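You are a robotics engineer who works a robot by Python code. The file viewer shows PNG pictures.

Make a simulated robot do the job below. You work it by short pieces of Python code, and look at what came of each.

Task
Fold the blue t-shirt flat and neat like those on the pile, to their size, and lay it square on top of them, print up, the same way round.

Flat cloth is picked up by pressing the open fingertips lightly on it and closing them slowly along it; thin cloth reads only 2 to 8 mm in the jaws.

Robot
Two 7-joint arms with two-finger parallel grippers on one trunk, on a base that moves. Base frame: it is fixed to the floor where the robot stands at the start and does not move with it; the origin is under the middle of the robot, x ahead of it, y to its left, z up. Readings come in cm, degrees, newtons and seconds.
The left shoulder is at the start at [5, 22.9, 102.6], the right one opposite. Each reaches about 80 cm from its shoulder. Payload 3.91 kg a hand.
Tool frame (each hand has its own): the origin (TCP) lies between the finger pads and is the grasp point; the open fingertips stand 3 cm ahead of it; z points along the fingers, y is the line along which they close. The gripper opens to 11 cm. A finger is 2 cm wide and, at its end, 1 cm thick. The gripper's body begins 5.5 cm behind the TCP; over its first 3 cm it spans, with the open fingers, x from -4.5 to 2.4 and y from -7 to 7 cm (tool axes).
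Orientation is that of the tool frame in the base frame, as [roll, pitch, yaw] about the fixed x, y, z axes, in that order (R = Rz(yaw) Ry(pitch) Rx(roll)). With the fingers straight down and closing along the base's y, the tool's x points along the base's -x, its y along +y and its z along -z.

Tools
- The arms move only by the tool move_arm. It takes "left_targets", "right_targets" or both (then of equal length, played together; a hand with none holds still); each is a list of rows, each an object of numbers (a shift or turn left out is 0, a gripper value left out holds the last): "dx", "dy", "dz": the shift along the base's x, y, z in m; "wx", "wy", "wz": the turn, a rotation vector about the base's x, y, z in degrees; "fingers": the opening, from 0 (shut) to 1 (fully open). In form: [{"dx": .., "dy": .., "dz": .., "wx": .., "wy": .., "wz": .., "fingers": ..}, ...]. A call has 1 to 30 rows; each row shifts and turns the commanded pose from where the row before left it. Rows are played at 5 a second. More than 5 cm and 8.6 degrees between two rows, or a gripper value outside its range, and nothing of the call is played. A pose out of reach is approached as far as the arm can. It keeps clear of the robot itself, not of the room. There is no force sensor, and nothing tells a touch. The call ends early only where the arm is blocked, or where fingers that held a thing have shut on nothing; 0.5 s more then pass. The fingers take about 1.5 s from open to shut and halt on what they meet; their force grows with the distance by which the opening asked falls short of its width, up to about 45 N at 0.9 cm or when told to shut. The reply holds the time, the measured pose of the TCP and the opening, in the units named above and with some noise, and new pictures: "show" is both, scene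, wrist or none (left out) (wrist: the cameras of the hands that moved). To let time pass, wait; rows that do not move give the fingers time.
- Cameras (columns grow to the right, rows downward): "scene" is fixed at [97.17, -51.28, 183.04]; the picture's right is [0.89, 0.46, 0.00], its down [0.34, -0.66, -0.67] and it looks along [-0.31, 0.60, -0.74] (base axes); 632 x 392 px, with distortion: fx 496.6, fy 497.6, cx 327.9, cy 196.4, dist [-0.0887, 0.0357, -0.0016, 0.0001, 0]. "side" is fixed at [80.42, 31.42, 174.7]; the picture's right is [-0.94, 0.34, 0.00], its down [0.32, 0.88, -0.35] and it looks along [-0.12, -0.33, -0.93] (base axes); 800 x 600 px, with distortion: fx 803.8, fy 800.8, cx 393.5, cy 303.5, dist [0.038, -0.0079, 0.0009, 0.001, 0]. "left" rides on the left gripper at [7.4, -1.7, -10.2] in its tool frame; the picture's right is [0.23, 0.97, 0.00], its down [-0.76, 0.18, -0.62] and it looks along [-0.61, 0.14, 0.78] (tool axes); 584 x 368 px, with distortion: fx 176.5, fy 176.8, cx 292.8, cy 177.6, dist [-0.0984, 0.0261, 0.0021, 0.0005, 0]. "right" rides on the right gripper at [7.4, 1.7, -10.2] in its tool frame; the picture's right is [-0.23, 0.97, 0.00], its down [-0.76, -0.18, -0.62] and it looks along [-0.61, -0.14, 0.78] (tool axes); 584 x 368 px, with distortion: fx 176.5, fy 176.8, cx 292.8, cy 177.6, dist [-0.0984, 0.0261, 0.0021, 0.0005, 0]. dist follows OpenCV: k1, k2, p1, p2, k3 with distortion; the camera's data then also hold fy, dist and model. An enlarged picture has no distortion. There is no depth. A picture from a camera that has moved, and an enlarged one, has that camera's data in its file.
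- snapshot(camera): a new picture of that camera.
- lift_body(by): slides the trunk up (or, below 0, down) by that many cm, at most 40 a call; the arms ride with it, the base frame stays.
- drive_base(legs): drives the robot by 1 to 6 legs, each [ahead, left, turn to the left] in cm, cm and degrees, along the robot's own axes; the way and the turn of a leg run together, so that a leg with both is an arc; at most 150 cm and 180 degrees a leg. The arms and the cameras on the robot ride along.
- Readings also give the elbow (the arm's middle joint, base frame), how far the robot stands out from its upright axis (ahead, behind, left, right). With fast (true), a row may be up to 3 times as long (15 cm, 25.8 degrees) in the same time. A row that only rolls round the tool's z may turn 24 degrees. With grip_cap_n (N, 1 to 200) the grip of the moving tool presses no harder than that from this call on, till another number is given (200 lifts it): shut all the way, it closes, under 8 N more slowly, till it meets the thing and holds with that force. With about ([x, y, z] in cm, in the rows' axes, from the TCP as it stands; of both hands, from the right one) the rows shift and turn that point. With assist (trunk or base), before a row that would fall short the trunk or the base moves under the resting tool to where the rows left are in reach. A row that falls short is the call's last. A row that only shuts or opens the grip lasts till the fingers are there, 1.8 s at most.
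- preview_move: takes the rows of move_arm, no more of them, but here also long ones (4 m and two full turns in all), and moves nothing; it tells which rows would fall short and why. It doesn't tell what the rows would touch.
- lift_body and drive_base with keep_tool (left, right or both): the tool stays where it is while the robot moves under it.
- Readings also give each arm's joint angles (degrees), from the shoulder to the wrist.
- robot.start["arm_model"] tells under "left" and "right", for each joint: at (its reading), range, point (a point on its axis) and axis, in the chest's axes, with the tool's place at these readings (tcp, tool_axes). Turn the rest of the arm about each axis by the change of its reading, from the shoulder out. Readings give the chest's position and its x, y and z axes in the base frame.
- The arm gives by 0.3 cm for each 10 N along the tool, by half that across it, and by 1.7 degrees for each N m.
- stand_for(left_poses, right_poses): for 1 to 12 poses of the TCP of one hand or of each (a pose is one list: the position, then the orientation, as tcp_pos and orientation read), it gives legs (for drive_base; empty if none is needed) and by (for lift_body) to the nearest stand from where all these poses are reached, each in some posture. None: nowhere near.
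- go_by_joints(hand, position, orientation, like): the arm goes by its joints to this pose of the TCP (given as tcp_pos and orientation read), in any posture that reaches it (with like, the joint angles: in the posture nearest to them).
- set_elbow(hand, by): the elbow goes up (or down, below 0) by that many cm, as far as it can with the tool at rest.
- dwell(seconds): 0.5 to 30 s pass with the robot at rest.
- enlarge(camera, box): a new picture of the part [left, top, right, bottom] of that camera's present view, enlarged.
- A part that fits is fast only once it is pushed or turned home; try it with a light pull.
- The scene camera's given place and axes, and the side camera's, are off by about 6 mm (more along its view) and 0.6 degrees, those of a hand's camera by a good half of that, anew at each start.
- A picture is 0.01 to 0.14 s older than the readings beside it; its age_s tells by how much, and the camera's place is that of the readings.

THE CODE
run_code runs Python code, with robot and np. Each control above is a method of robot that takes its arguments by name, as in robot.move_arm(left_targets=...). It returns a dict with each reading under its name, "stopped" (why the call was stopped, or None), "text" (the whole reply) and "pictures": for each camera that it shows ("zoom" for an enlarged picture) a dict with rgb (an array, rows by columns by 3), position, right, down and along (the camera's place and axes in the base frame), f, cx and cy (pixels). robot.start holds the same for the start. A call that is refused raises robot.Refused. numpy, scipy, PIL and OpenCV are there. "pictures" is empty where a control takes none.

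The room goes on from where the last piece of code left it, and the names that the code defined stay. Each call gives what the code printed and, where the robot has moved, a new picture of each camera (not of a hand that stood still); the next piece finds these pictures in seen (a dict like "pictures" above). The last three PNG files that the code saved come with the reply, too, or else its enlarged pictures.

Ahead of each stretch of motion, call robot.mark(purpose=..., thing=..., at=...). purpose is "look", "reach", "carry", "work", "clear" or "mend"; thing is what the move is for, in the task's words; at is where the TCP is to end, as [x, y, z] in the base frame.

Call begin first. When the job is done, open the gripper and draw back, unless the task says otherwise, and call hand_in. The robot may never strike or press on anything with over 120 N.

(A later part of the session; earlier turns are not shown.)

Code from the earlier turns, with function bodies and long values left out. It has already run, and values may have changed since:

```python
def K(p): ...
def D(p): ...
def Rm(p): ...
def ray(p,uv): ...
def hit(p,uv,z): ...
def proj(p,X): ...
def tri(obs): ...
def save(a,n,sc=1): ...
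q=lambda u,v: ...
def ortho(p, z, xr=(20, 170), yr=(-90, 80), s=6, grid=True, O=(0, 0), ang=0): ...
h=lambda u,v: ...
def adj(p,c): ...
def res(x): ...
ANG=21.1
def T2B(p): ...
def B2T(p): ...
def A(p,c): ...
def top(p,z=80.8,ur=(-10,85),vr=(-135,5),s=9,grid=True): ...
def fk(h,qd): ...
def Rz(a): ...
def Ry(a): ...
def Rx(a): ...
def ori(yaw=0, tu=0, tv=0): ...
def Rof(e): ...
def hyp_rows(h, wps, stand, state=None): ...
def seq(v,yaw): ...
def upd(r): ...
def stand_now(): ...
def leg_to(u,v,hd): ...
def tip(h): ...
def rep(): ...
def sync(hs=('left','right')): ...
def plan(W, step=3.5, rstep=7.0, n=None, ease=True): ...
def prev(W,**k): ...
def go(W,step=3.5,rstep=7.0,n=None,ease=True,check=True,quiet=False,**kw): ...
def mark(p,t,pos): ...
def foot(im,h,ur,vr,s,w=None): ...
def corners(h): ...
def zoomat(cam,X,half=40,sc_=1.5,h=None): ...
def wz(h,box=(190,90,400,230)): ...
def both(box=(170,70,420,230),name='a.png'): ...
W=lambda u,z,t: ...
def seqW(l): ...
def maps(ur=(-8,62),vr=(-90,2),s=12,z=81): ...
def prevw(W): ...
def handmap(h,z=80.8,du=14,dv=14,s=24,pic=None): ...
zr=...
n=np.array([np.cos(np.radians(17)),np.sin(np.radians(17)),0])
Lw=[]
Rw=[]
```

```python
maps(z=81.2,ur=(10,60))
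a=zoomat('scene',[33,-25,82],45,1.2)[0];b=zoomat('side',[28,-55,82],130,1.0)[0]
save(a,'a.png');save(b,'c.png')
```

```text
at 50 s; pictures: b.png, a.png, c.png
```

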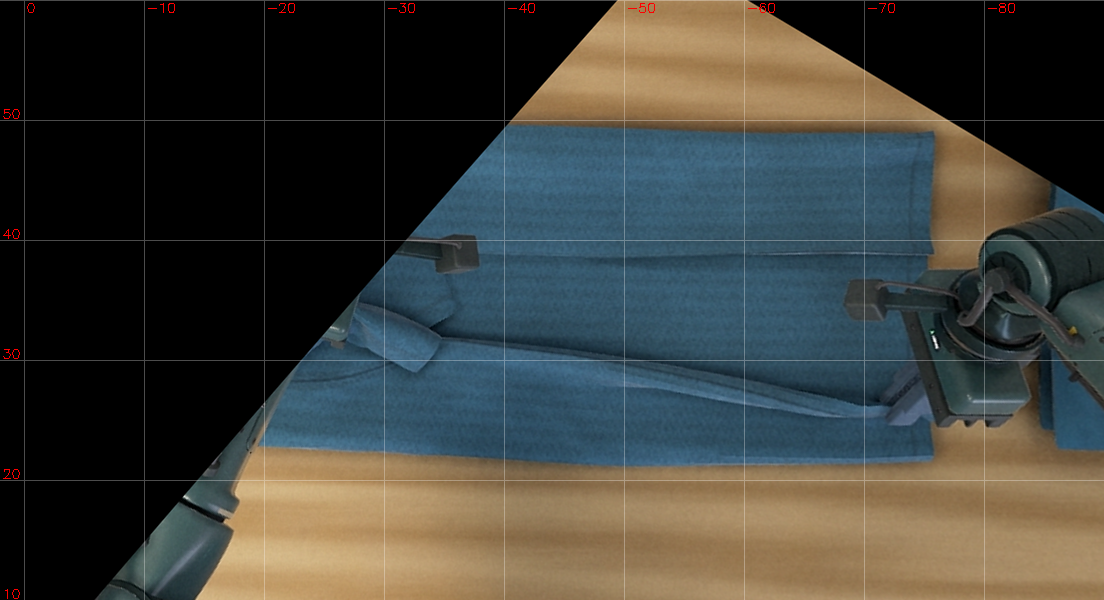

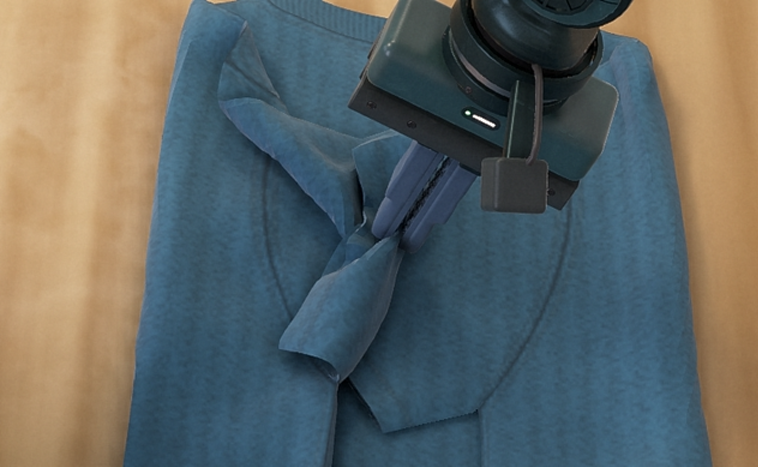

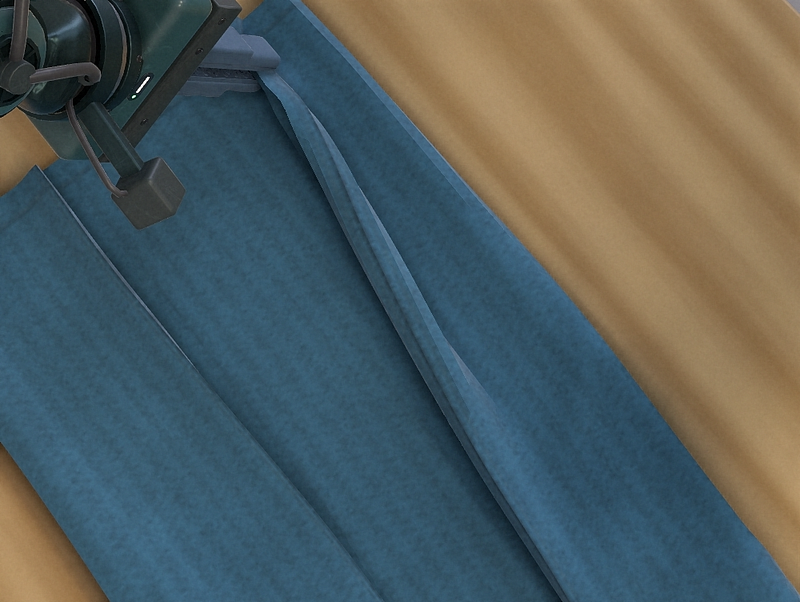

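```python
mark('clear','blue t-shirt',[42,-24,90])
S1_={'left':[([37.7,-26.3,83.1],ori(73,-6),.42)],'right':[([28.8,-72.55,82.3],ori(-90,-14),.42)]}
r=go(S1_,n=5,ease=False,quiet=True)
r=go({'left':[([42.5,-26.8,83.3],ori(75,4)),([44.5,-26.8,86],ori(75,8)),([44,-25,93],ori(70,10))],'right':[([33.0,-72.55,82.2],ori(-90,0)),([35,-72.55,85],ori(-90,3)),([34,-72.55,93],ori(-85,5))]},step=2.2)
```

```text
left err [-0.08 -0.01  0.01]
right err [ 0.03 -0.04 -0.02]
t 53.8 stopped None stand [-18.55 -42.96   0.1  122.69] [67.0, 30.0, 40.0, 52.0]
left tip [ 43.95 -25.03  93.01] z [ 0.18  0.   -0.98] y [-0.93  0.34 -0.16] grip 4.64 q [70.2, 22.3, -66.9, 60.9, 60.9, -85.5, 103.9] elbow [ 14.17  -9.83 113.4 ]
right tip [ 34.   -72.59  92.98] z [ 0.09  0.   -1.  ] y [0.99 0.08 0.09] grip 4.61 q [95.2, 49.9, -111.8, 87.8, -88.8, 68.3, -56.9] elbow [  8.01 -88.28 123.89]
left err [-0.05 -0.03  0.01]
right err [ 0.   -0.04 -0.02]
at 54 s; pictures: scene, right, left, side
```

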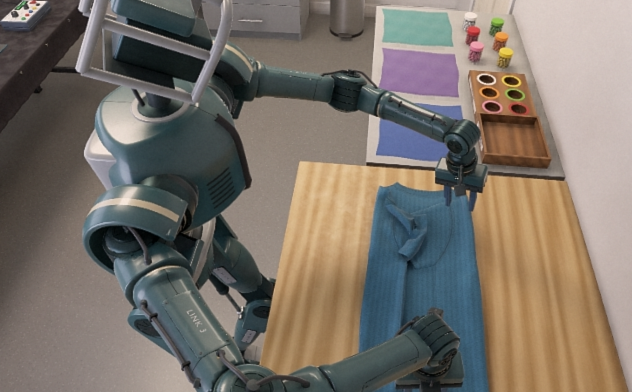

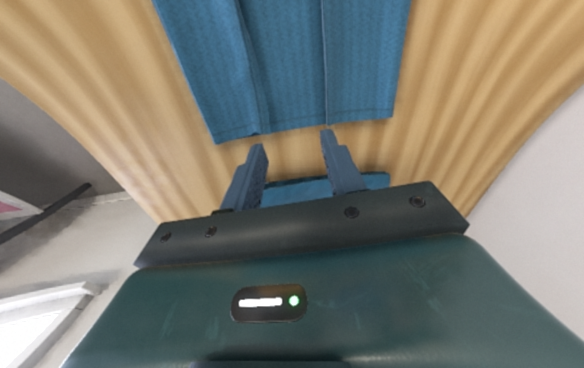

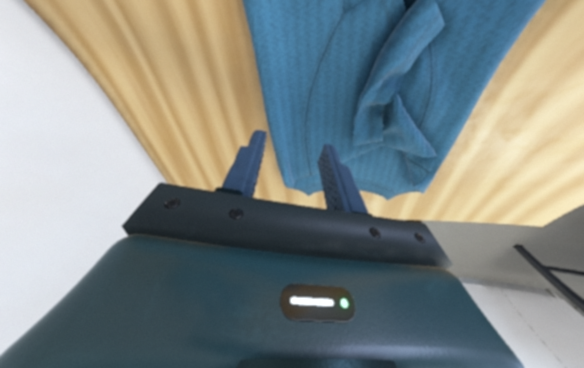

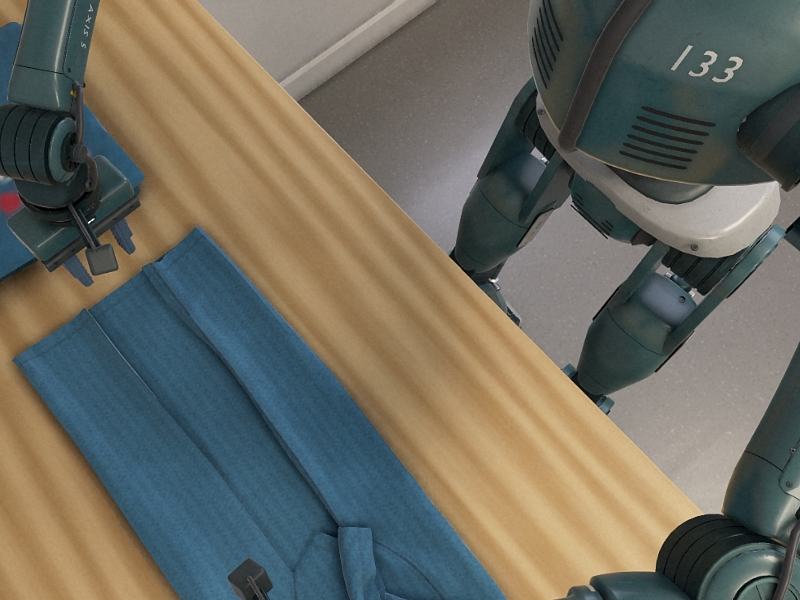

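```python
rep()
zs=zoomat('scene',[33,-22,82],42,1.6)
zl=robot.enlarge(camera='left',box=[290,0,500,205])['pictures']['zoom']
save(zs[0],'a.png')
save(np.hstack([top(zs[1],82,(18,52),(-42,-2),20),top(zl,82,(18,52),(-42,-2),20)]),'b.png')
save(zl['rgb'],'c.png',2.4)
```

```text
t 53.8 stopped None stand [-18.55 -42.96   0.1  122.69] [67.0, 30.0, 40.0, 52.0]
left tip [ 43.95 -25.03  93.01] z [ 0.18  0.   -0.98] y [-0.93  0.34 -0.16] grip 4.64 q [70.2, 22.3, -66.9, 60.9, 60.9, -85.5, 103.9] elbow [ 14.17  -9.83 113.4 ]
right tip [ 34.   -72.59  92.98] z [ 0.09  0.   -1.  ] y [0.99 0.08 0.09] grip 4.61 q [95.2, 49.9, -111.8, 87.8, -88.8, 68.3, -56.9] elbow [  8.01 -88.28 123.89]
at 54 s; pictures: a.png, b.png, c.png
```

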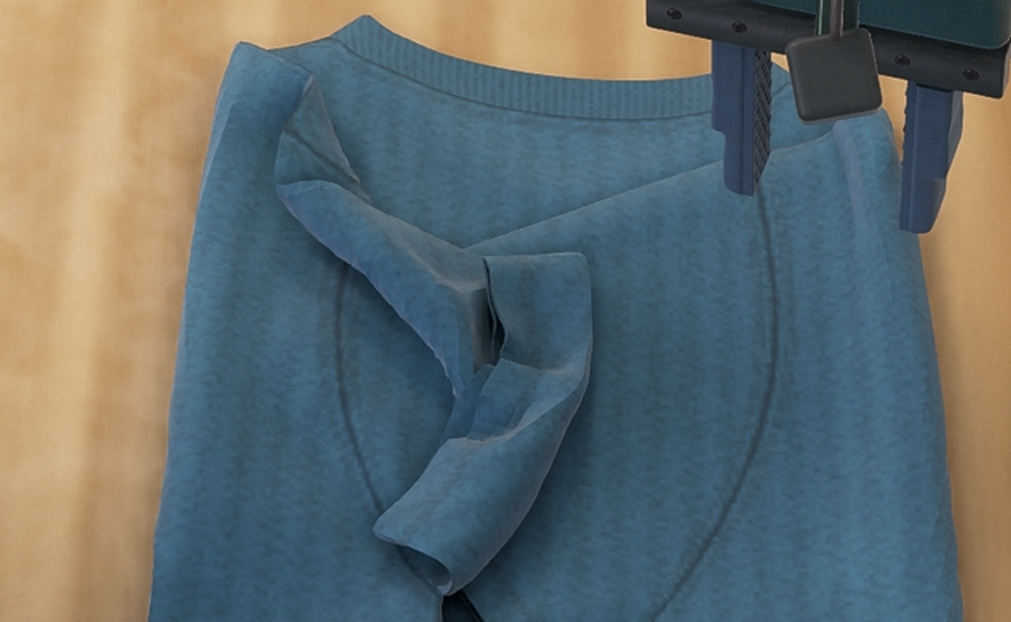

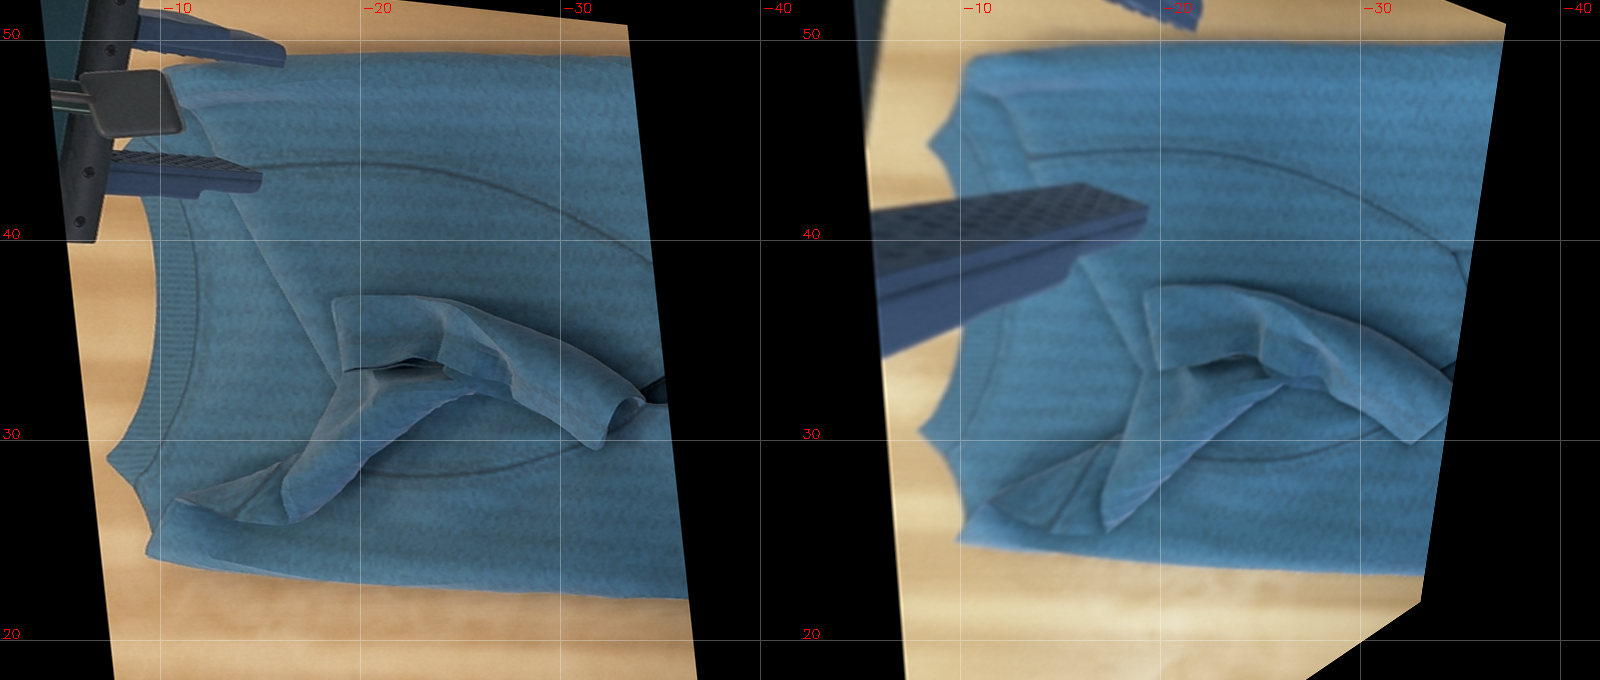

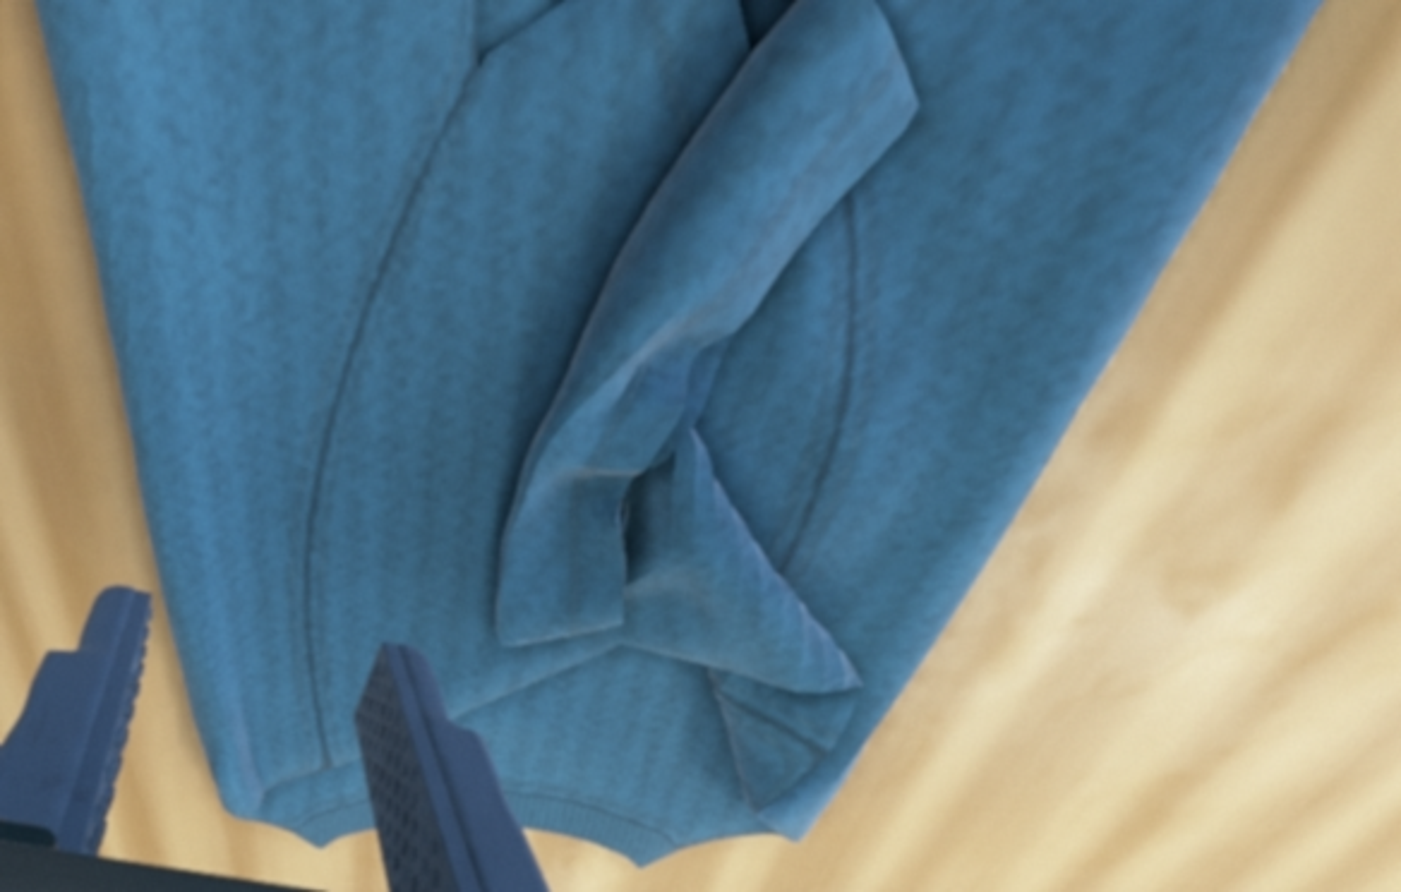

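```python
zS=zs[1]
a_=lambda u,v:((u+.5)/1.6-.5,(v+.5)/1.6-.5); c_=lambda u,v:((u+.5)/2.4-.5,(v+.5)/2.4-.5)
zl2=dict(zl);zl2['position']=np.array(zl['position'])+Rz(ANG)@np.array([-.6,.4,0])
for nm,p1,p2 in [('collar tip',(364,13),(641,867)),('shoulder corner',(240,41),(801,840)),('edge kink',(311,74),(758,810)),('pleat corner',(277,187),(861,685)),('tip',(484,257),(622,626)),('tip fold',(586,256),(503,644)),('low corner',(374,529),(918,103)),('pleat end',(460,398),(693,428)),('cuff kink',(499,360),(628,480)),('seam1',(760,192),(326,745))]:
    X,r=tri([(zS,a_(*p1)),(zl2,c_(*p2))]);print(nm,B2T(X),round(r[0],2))
print(B2T(zl['position']))
zr_=robot.enlarge(camera='side',box=[120,200,520,600])['pictures']['zoom'];save(zr_['rgb'],'a.png',1.8)
```

```text
collar tip [29.15 -5.83 80.41] 0.1
shoulder corner [24.28 -9.52 82.11] 0.1
edge kink [ 26.93 -12.04  83.23] 0.11
pleat corner [ 25.77 -17.92  83.49] 0.01
tip [ 33.26 -20.11  83.13] 0.05
tip fold [ 36.94 -19.41  82.86] 0.07
low corner [ 29.47 -32.22  82.56] 0.01
pleat end [ 32.39 -25.93  82.31] 0.13
cuff kink [ 33.82 -24.63  82.78] 0.05
seam1 [ 43.98 -12.84  79.9 ] 0.23
[ 40.75 -32.38 105.89]
at 54 s; pictures: a.png
```

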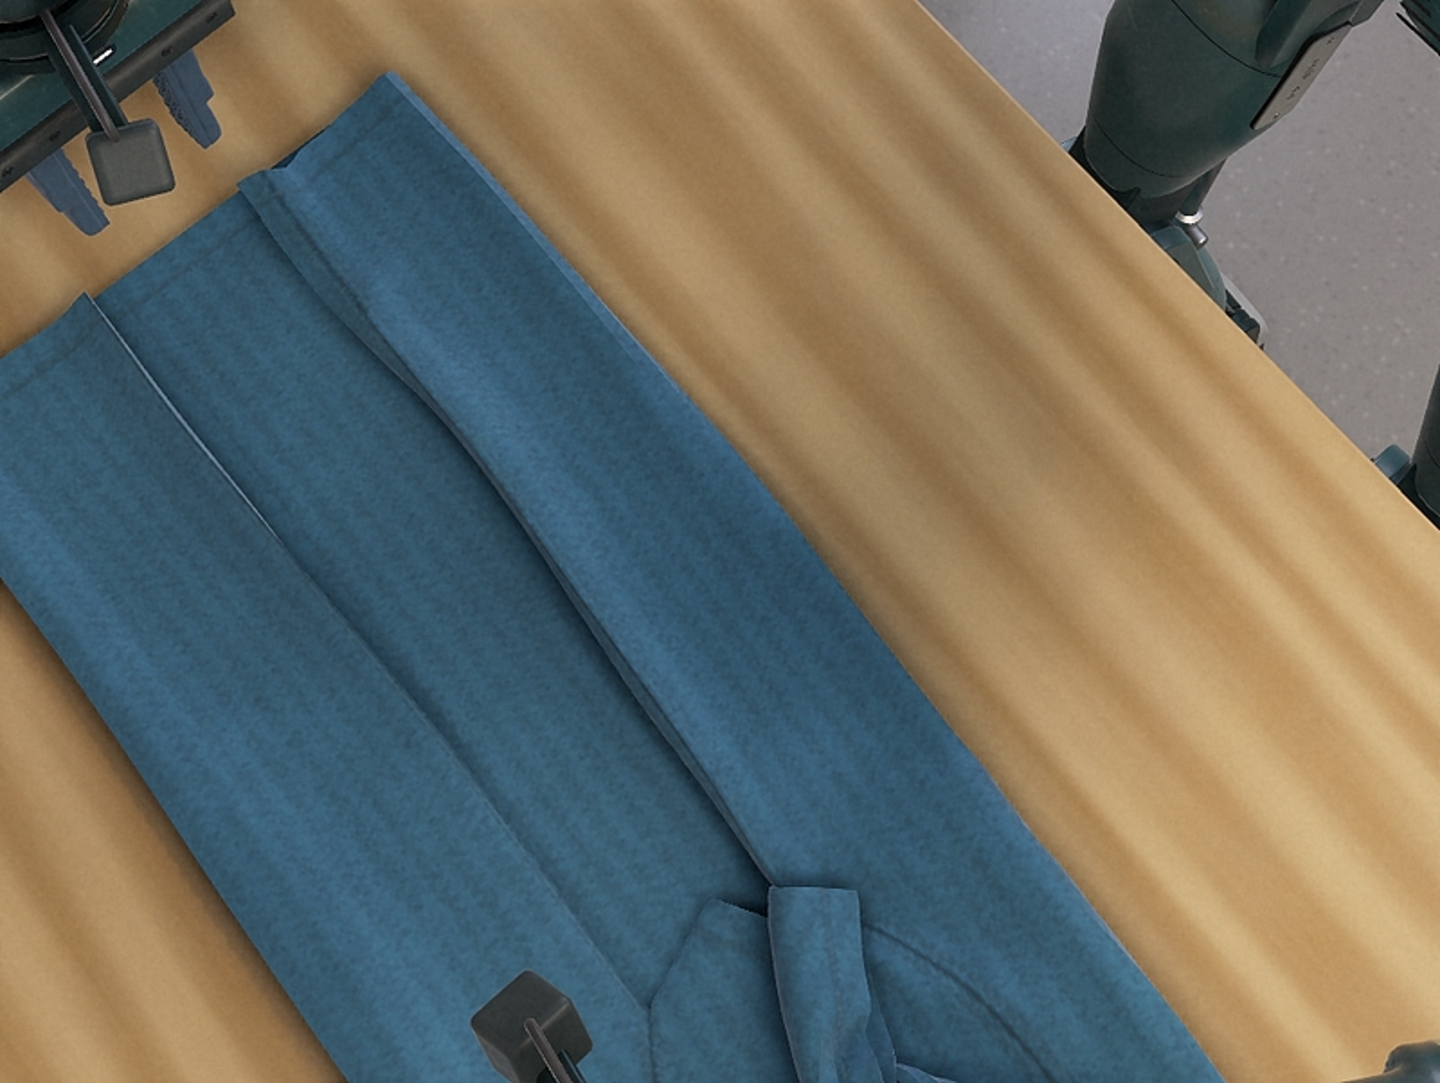

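```python
mark('mend','sleeve of the blue t-shirt',[45,-23.3,82.2])
r=go({'left':[([35,-21.8,88],ori(73,2)),([32.3,-21.0,84.5],ori(74)),([32.3,-21.0,82.1],ori(74))]},step=3,quiet=True)
r=go({'left':[([36.2,-19.8,82.0],ori(74)),([41,-21.2,81.95],ori(72,3)),([45,-23.3,82.15],ori(70,8)),([46,-24,85],ori(70,11)),([44,-27,91],ori(70,9))]},step=1.5)
zs=zoomat('scene',[33,-22,82],42,1.6);save(zs[0],'a.png')
```

```text
left err [-0.06 -0.08  0.  ]
t 59.8 stopped None stand [-18.54 -42.98   0.1  122.52] [67.0, 30.0, 38.0, 52.0]
left tip [ 43.94 -27.07  91.02] z [ 0.16  0.   -0.99] y [-0.93  0.34 -0.15] grip 4.64 q [70.0, 18.8, -69.1, 57.2, 61.3, -83.8, 104.6] elbow [ 14.64 -11.73 112.9 ]
right tip [ 34.01 -72.6   93.02] z [ 0.09  0.   -1.  ] y [0.99 0.08 0.09] grip 4.61 q [96.6, 49.7, -113.5, 87.9, -87.8, 67.8, -57.0] elbow [  8.05 -88.18 124.2 ]
left err [-0.06 -0.07  0.02]
at 60 s; pictures: scene, left, side, a.png
```

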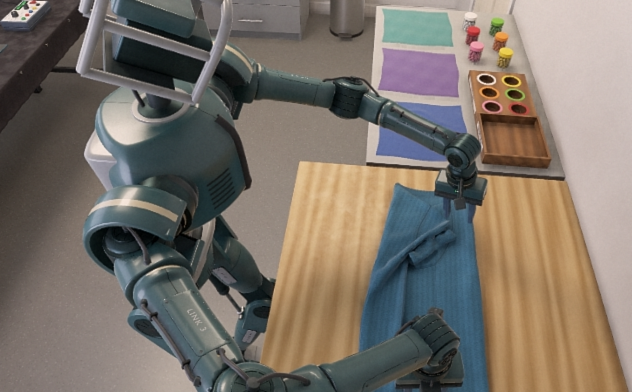

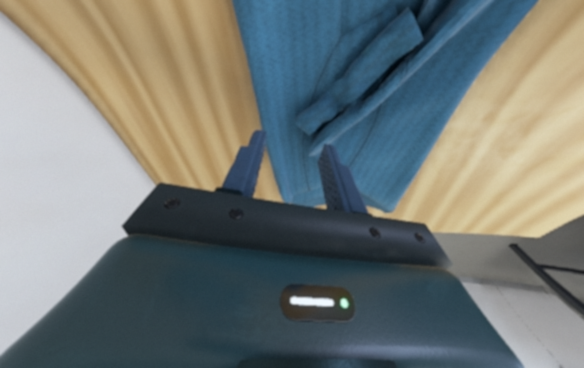

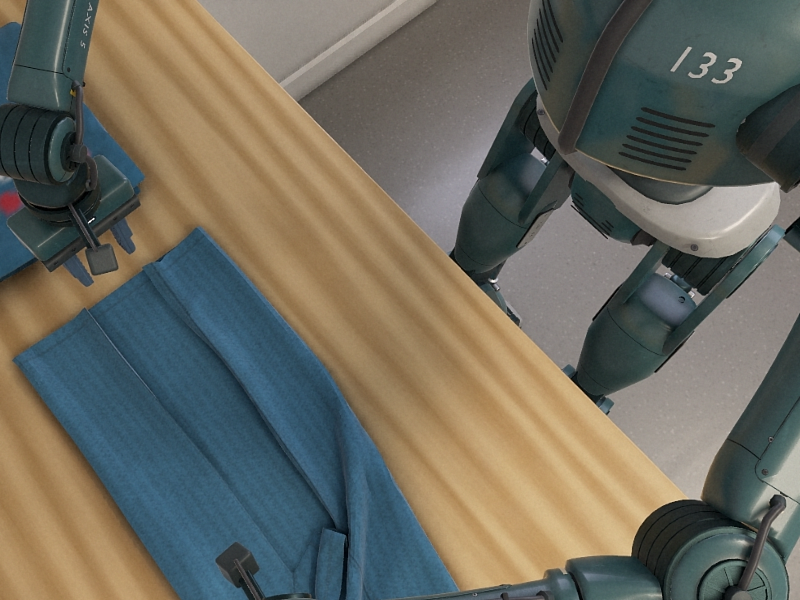

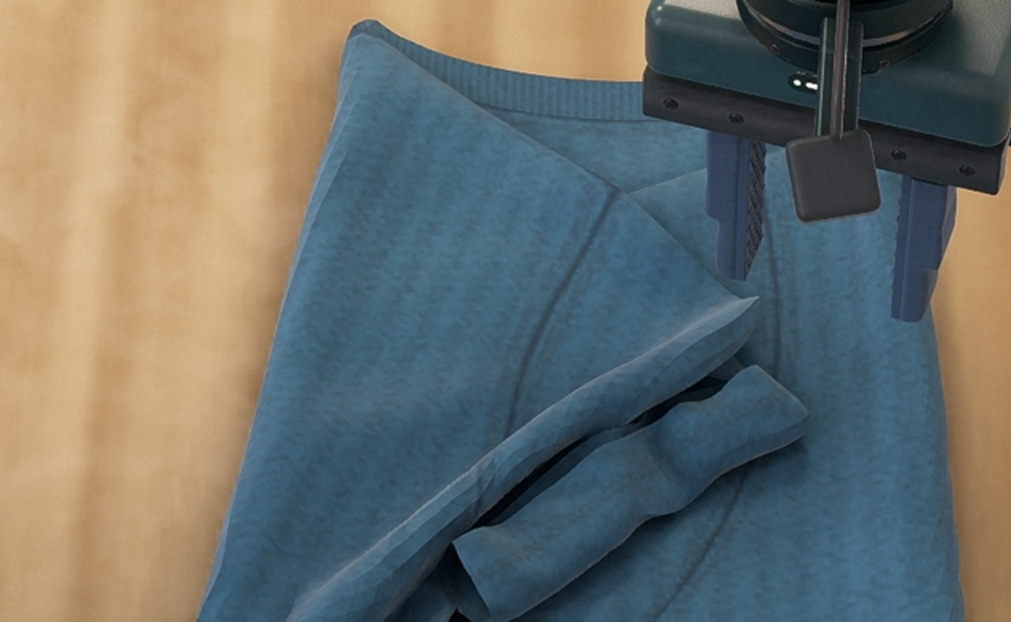

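```python
zs=zoomat('scene',[35,-27,82],45,1.6);zS=zs[1]
zl=robot.enlarge(camera='left',box=[270,0,480,205])['pictures']['zoom']
save(zs[0],'a.png');save(zl['rgb'],'c.png',2.4)
zl2=dict(zl);zl2['position']=np.array(zl['position'])+Rz(ANG)@np.array([-.6,.4,0])
save(np.hstack([top(zS,82,(18,52),(-44,-2),18),top(zl2,82,(18,52),(-44,-2),18)]),'b.png')
```

```text
at 60 s; pictures: a.png, c.png, b.png
```

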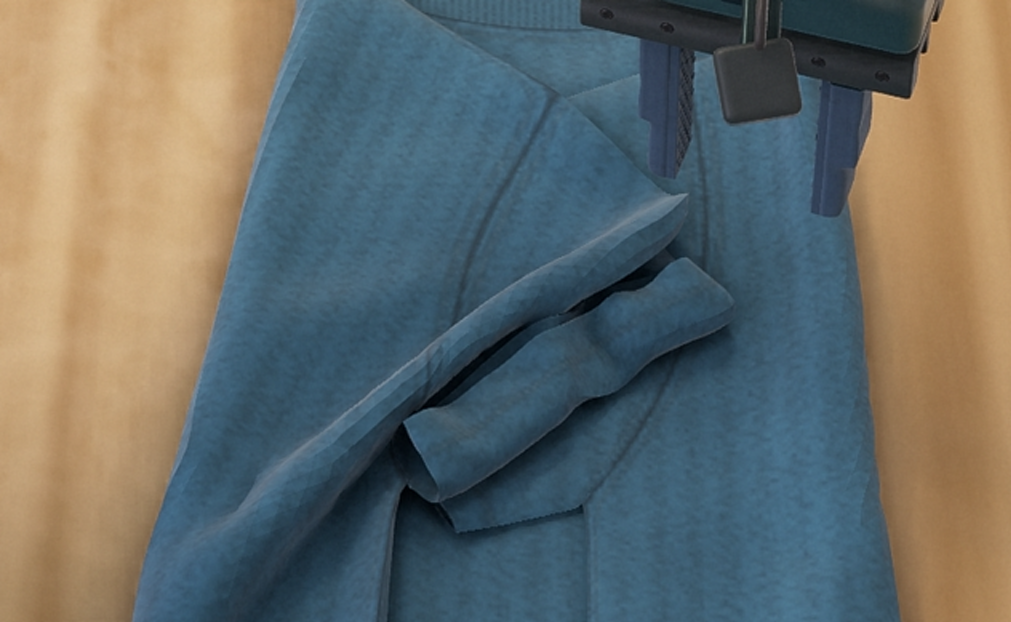

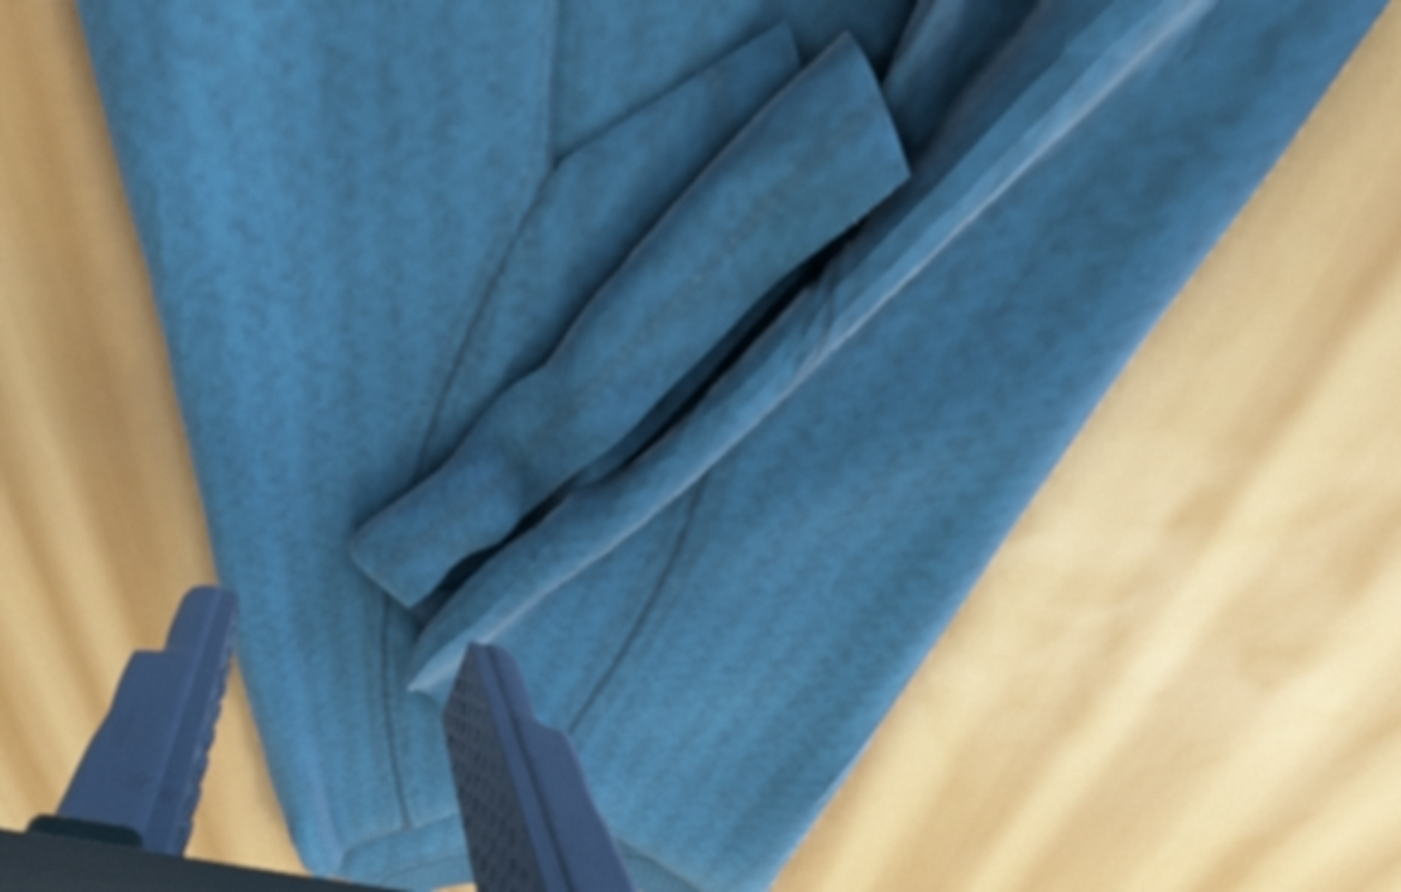

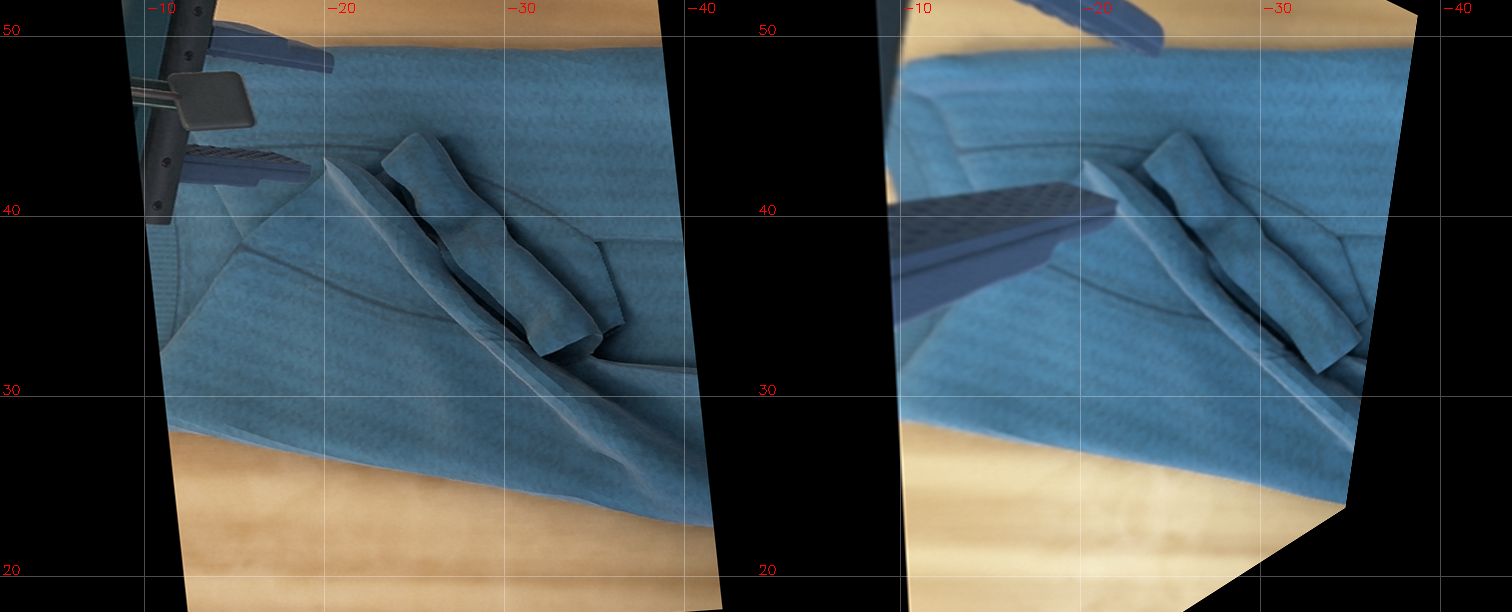

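```python
for nm,p1,p2 in [('ridge top',(687,194),(408,690)),('tip',(683,257),(412,608)),('nose end',(734,301),(350,547)),('low corner',(404,424),(909,177)),('low nose',(437,503),(846,32)),('sleeve1 corner',(456,532),(786,24)),('pit1',(585,507),(556,165))]:
    X,r=tri([(zS,a_(*p1)),(zl2,c_(*p2))]);print(nm,B2T(X),round(r[0],2))
mark('mend','sleeve of the blue t-shirt',[43,-26,81.5])
r=go({'left':[([43.2,-26.4,87],ori(50,2),.36),([43.1,-26.1,84.3],ori(42),.35)]},step=2.5)
save(handmap('left',82.3,9,9,45),'a.png');save(zoomat('scene',[42,-26,83],26,1.3,'left')[0],'b.png')
```

```text
ridge top [ 42.98 -20.86  82.98] 0.01
tip [ 42.66 -23.91  82.87] 0.01
nose end [ 44.33 -26.23  83.36] 0.03
low corner [ 31.97 -33.28  83.6 ] 0.07
low nose [ 33.31 -35.68  82.26] 0.04
sleeve1 corner [ 34.15 -36.05  81.1 ] 0.03
pit1 [ 38.77 -34.39  81.  ] 0.08
t 61.7 stopped None stand [-18.55 -42.98   0.1  122.52] [67.0, 30.0, 33.0, 52.0]
left tip [ 43.01 -26.18  84.34] z [-0.  0. -1.] y [-0.67  0.74  0.  ] grip 3.74 q [68.4, 10.4, -70.8, 35.6, 65.6, -81.3, 65.2] elbow [ 15.23 -16.24 111.79]
right tip [ 34.   -72.59  93.03] z [ 0.09  0.   -1.  ] y [0.99 0.08 0.09] grip 4.61 q [96.6, 49.7, -113.5, 87.9, -87.8, 67.8, -57.0] elbow [  8.05 -88.18 124.2 ]
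left err [-0.09 -0.08  0.04]
at 62 s; pictures: scene, left, side, a.png, b.png
```

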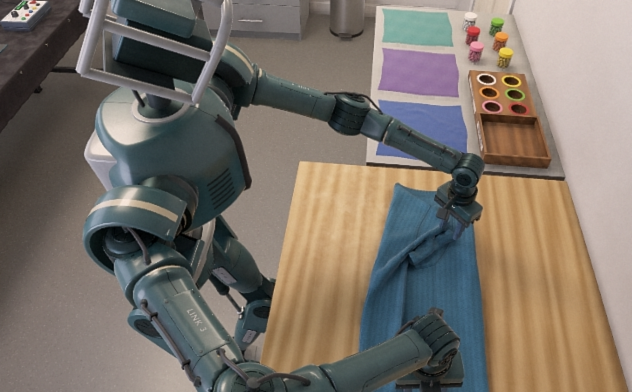

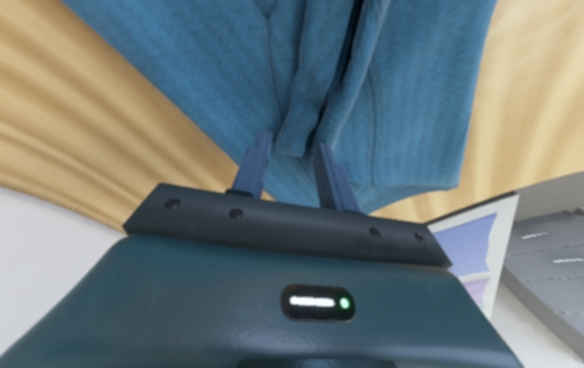

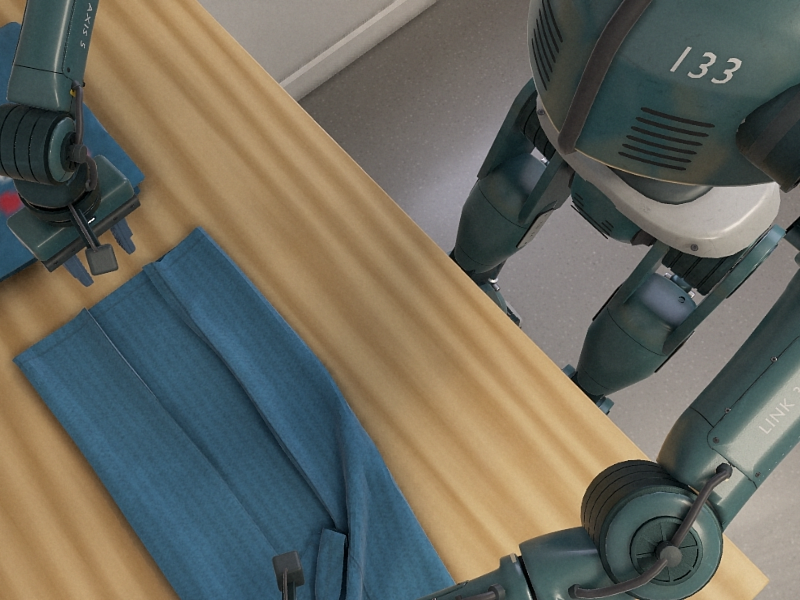

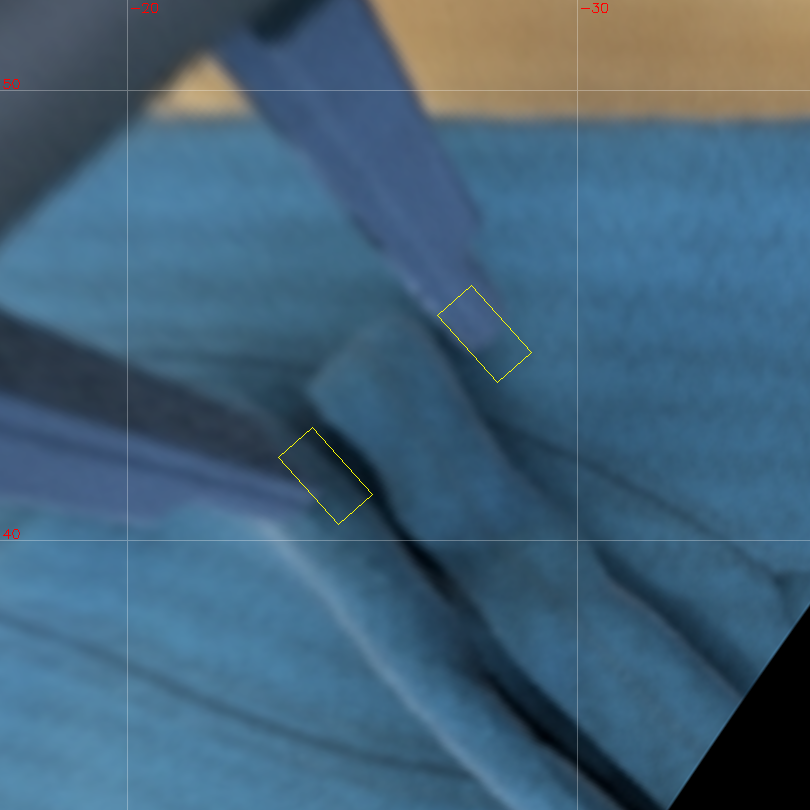

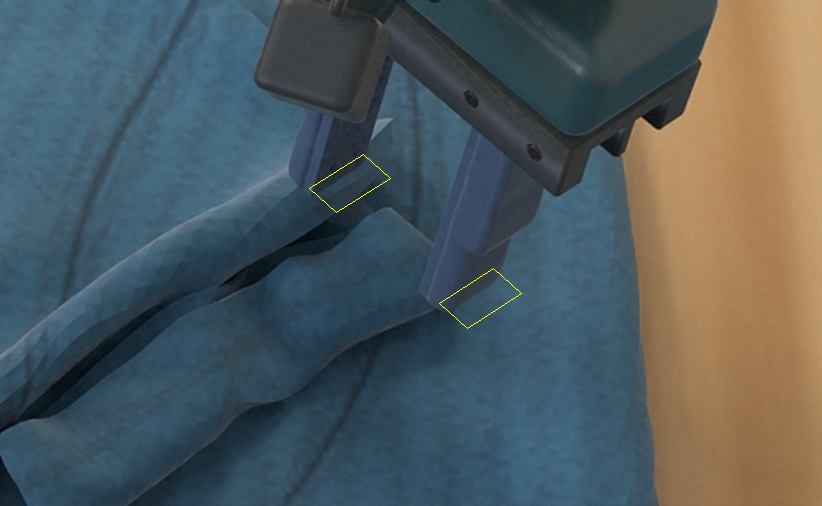

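```python
r=go({'left':[([42.8,-26.4,82.1],ori(42))]},n=3,quiet=True)
r=go({'left':[([43.25,-26.9,82.1],None,0)]},n=6,ease=False)
save(wz('left',(200,60,400,200))['rgb'],'a.png',2);save(zoomat('scene',[42,-26,83],26,1.3)[0],'b.png')
```

```text
left err [-0.04  0.02  0.  ]
t 64.5 stopped None stand [-18.56 -42.96   0.1  122.52] [67.0, 30.0, 31.0, 52.0]
left tip [ 43.21 -26.85  82.11] z [ 0.  0. -1.] y [-0.67  0.74  0.  ] grip 0.29 q [67.5, 6.2, -70.7, 28.2, 64.7, -77.8, 62.5] elbow [ 15.28 -18.39 111.2 ]
right tip [ 34.   -72.58  93.04] z [ 0.09  0.   -1.  ] y [0.99 0.08 0.09] grip 4.61 q [96.6, 49.7, -113.5, 87.9, -87.8, 67.8, -57.0] elbow [  8.05 -88.18 124.2 ]
left err [-0.04  0.05  0.01]
at 64 s; pictures: scene, left, side, a.png, b.png
```

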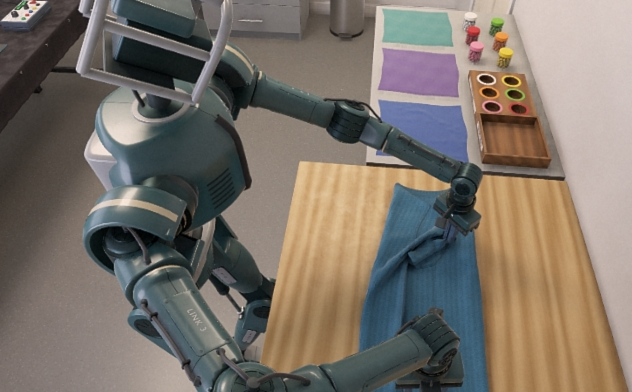

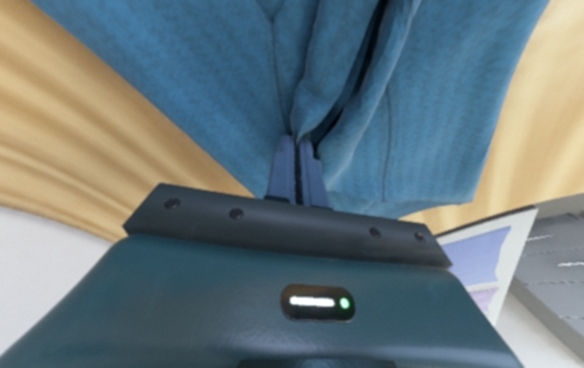

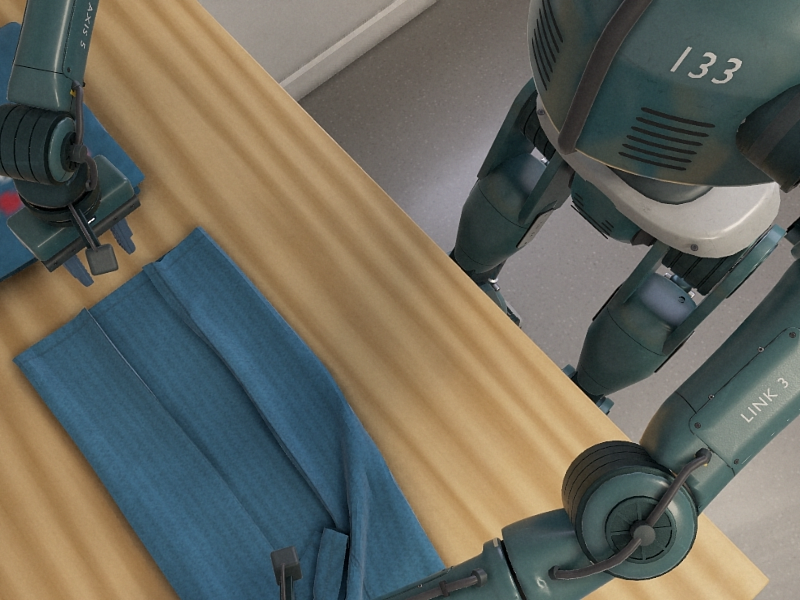

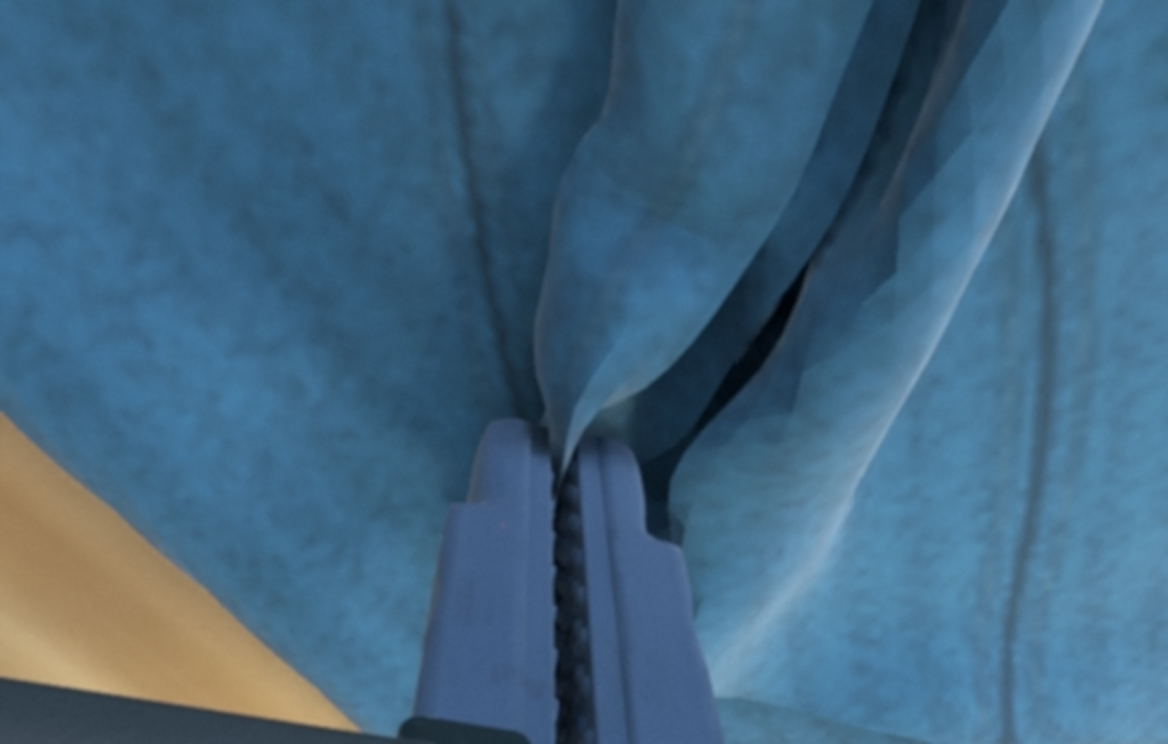

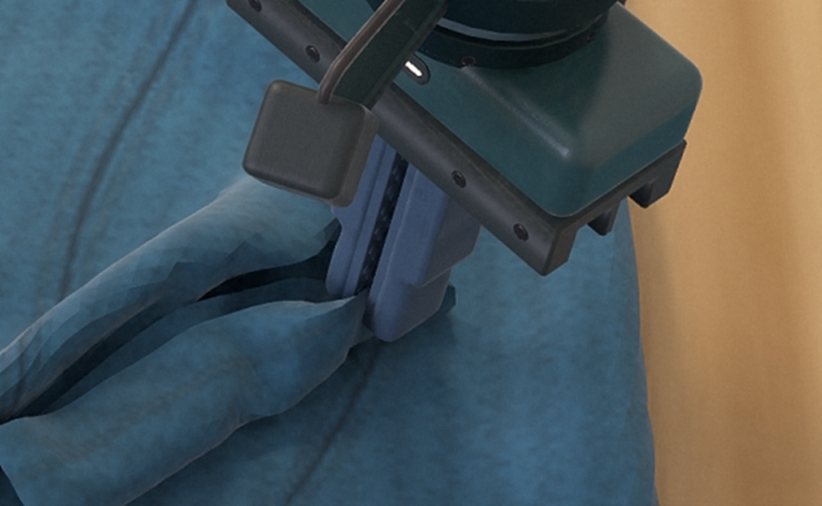

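```python
mark('mend','sleeve of the blue t-shirt',[26.5,-22.6,98.3])
r=go({'left':[([42,-25.8,86.5],ori(48)),([38.5,-24.2,92],ori(58)),([32.5,-23,96.5],ori(68)),([26.5,-22.6,98.6],ori(76))]},step=2.0)
save(zoomat('scene',[30,-26,86],60,1.5)[0],'a.png')
```

```text
t 67.8 stopped None stand [-18.55 -42.96   0.1  122.63] [57.0, 30.0, 50.0, 52.0]
left tip [ 26.39 -22.64  98.64] z [ 0.  0. -1.] y [-0.97  0.24 -0.  ] grip 0.29 q [65.1, 43.6, -61.4, 105.4, 75.1, -104.7, 131.2] elbow [  8.07   0.13 113.5 ]
right tip [ 34.   -72.59  93.03] z [ 0.09  0.   -1.  ] y [0.99 0.08 0.09] grip 4.61 q [96.5, 49.6, -113.5, 87.9, -87.9, 67.6, -57.0] elbow [  8.05 -88.18 124.2 ]
left err [-0.11 -0.04  0.04]
at 68 s; pictures: scene, left, side, a.png
```

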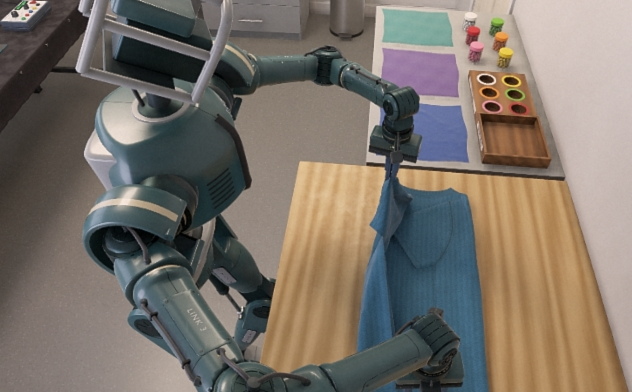

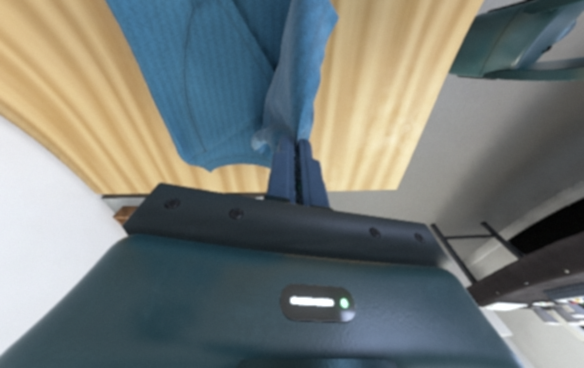

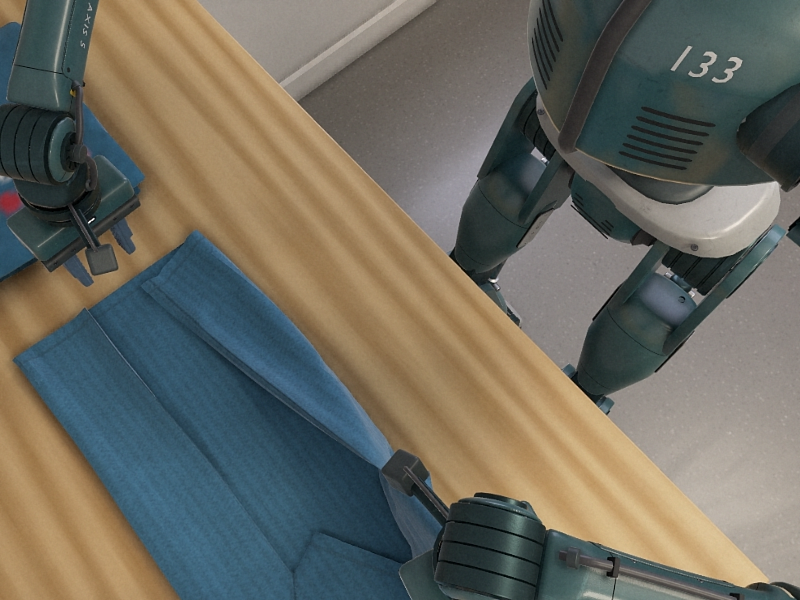

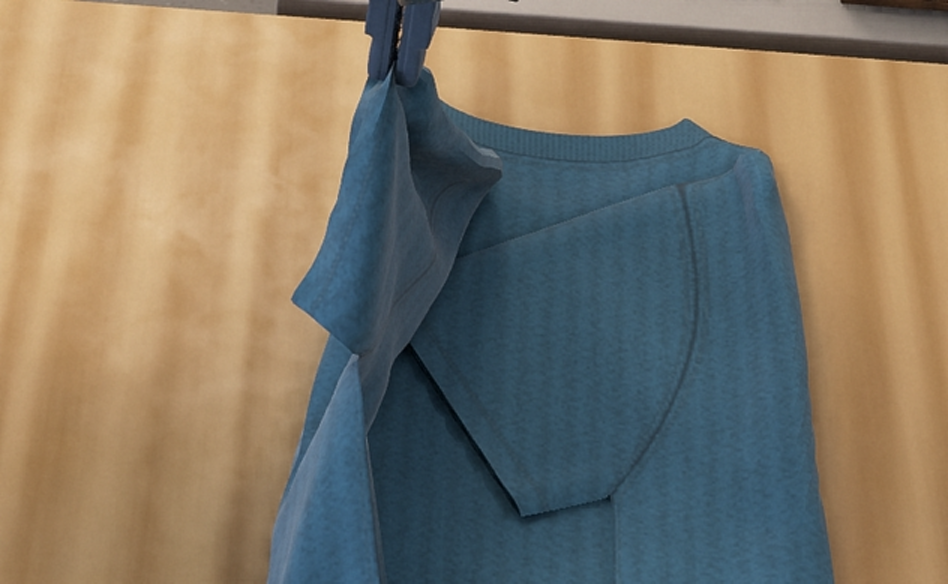

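```python
zl=robot.enlarge(camera='left',box=[150,0,380,190])['pictures']['zoom'];save(zl['rgb'],'a.png',2.3)
zs=zoomat('scene',[30,-26,86],60,1.5);zS=zs[1]
zd=robot.enlarge(camera='side',box=[150,220,560,600])['pictures']['zoom'];save(zd['rgb'],'b.png',1.6)
zl2=dict(zl);zl2['position']=np.array(zl['position'])+Rz(ANG)@np.array([-.6,.4,0])
save(np.hstack([top(zS,80.8,(14,52),(-44,-2),18),top(zl2,80.8,(14,52),(-44,-2),18)]),'c.png')
```

```text
at 68 s; pictures: a.png, b.png, c.png
```

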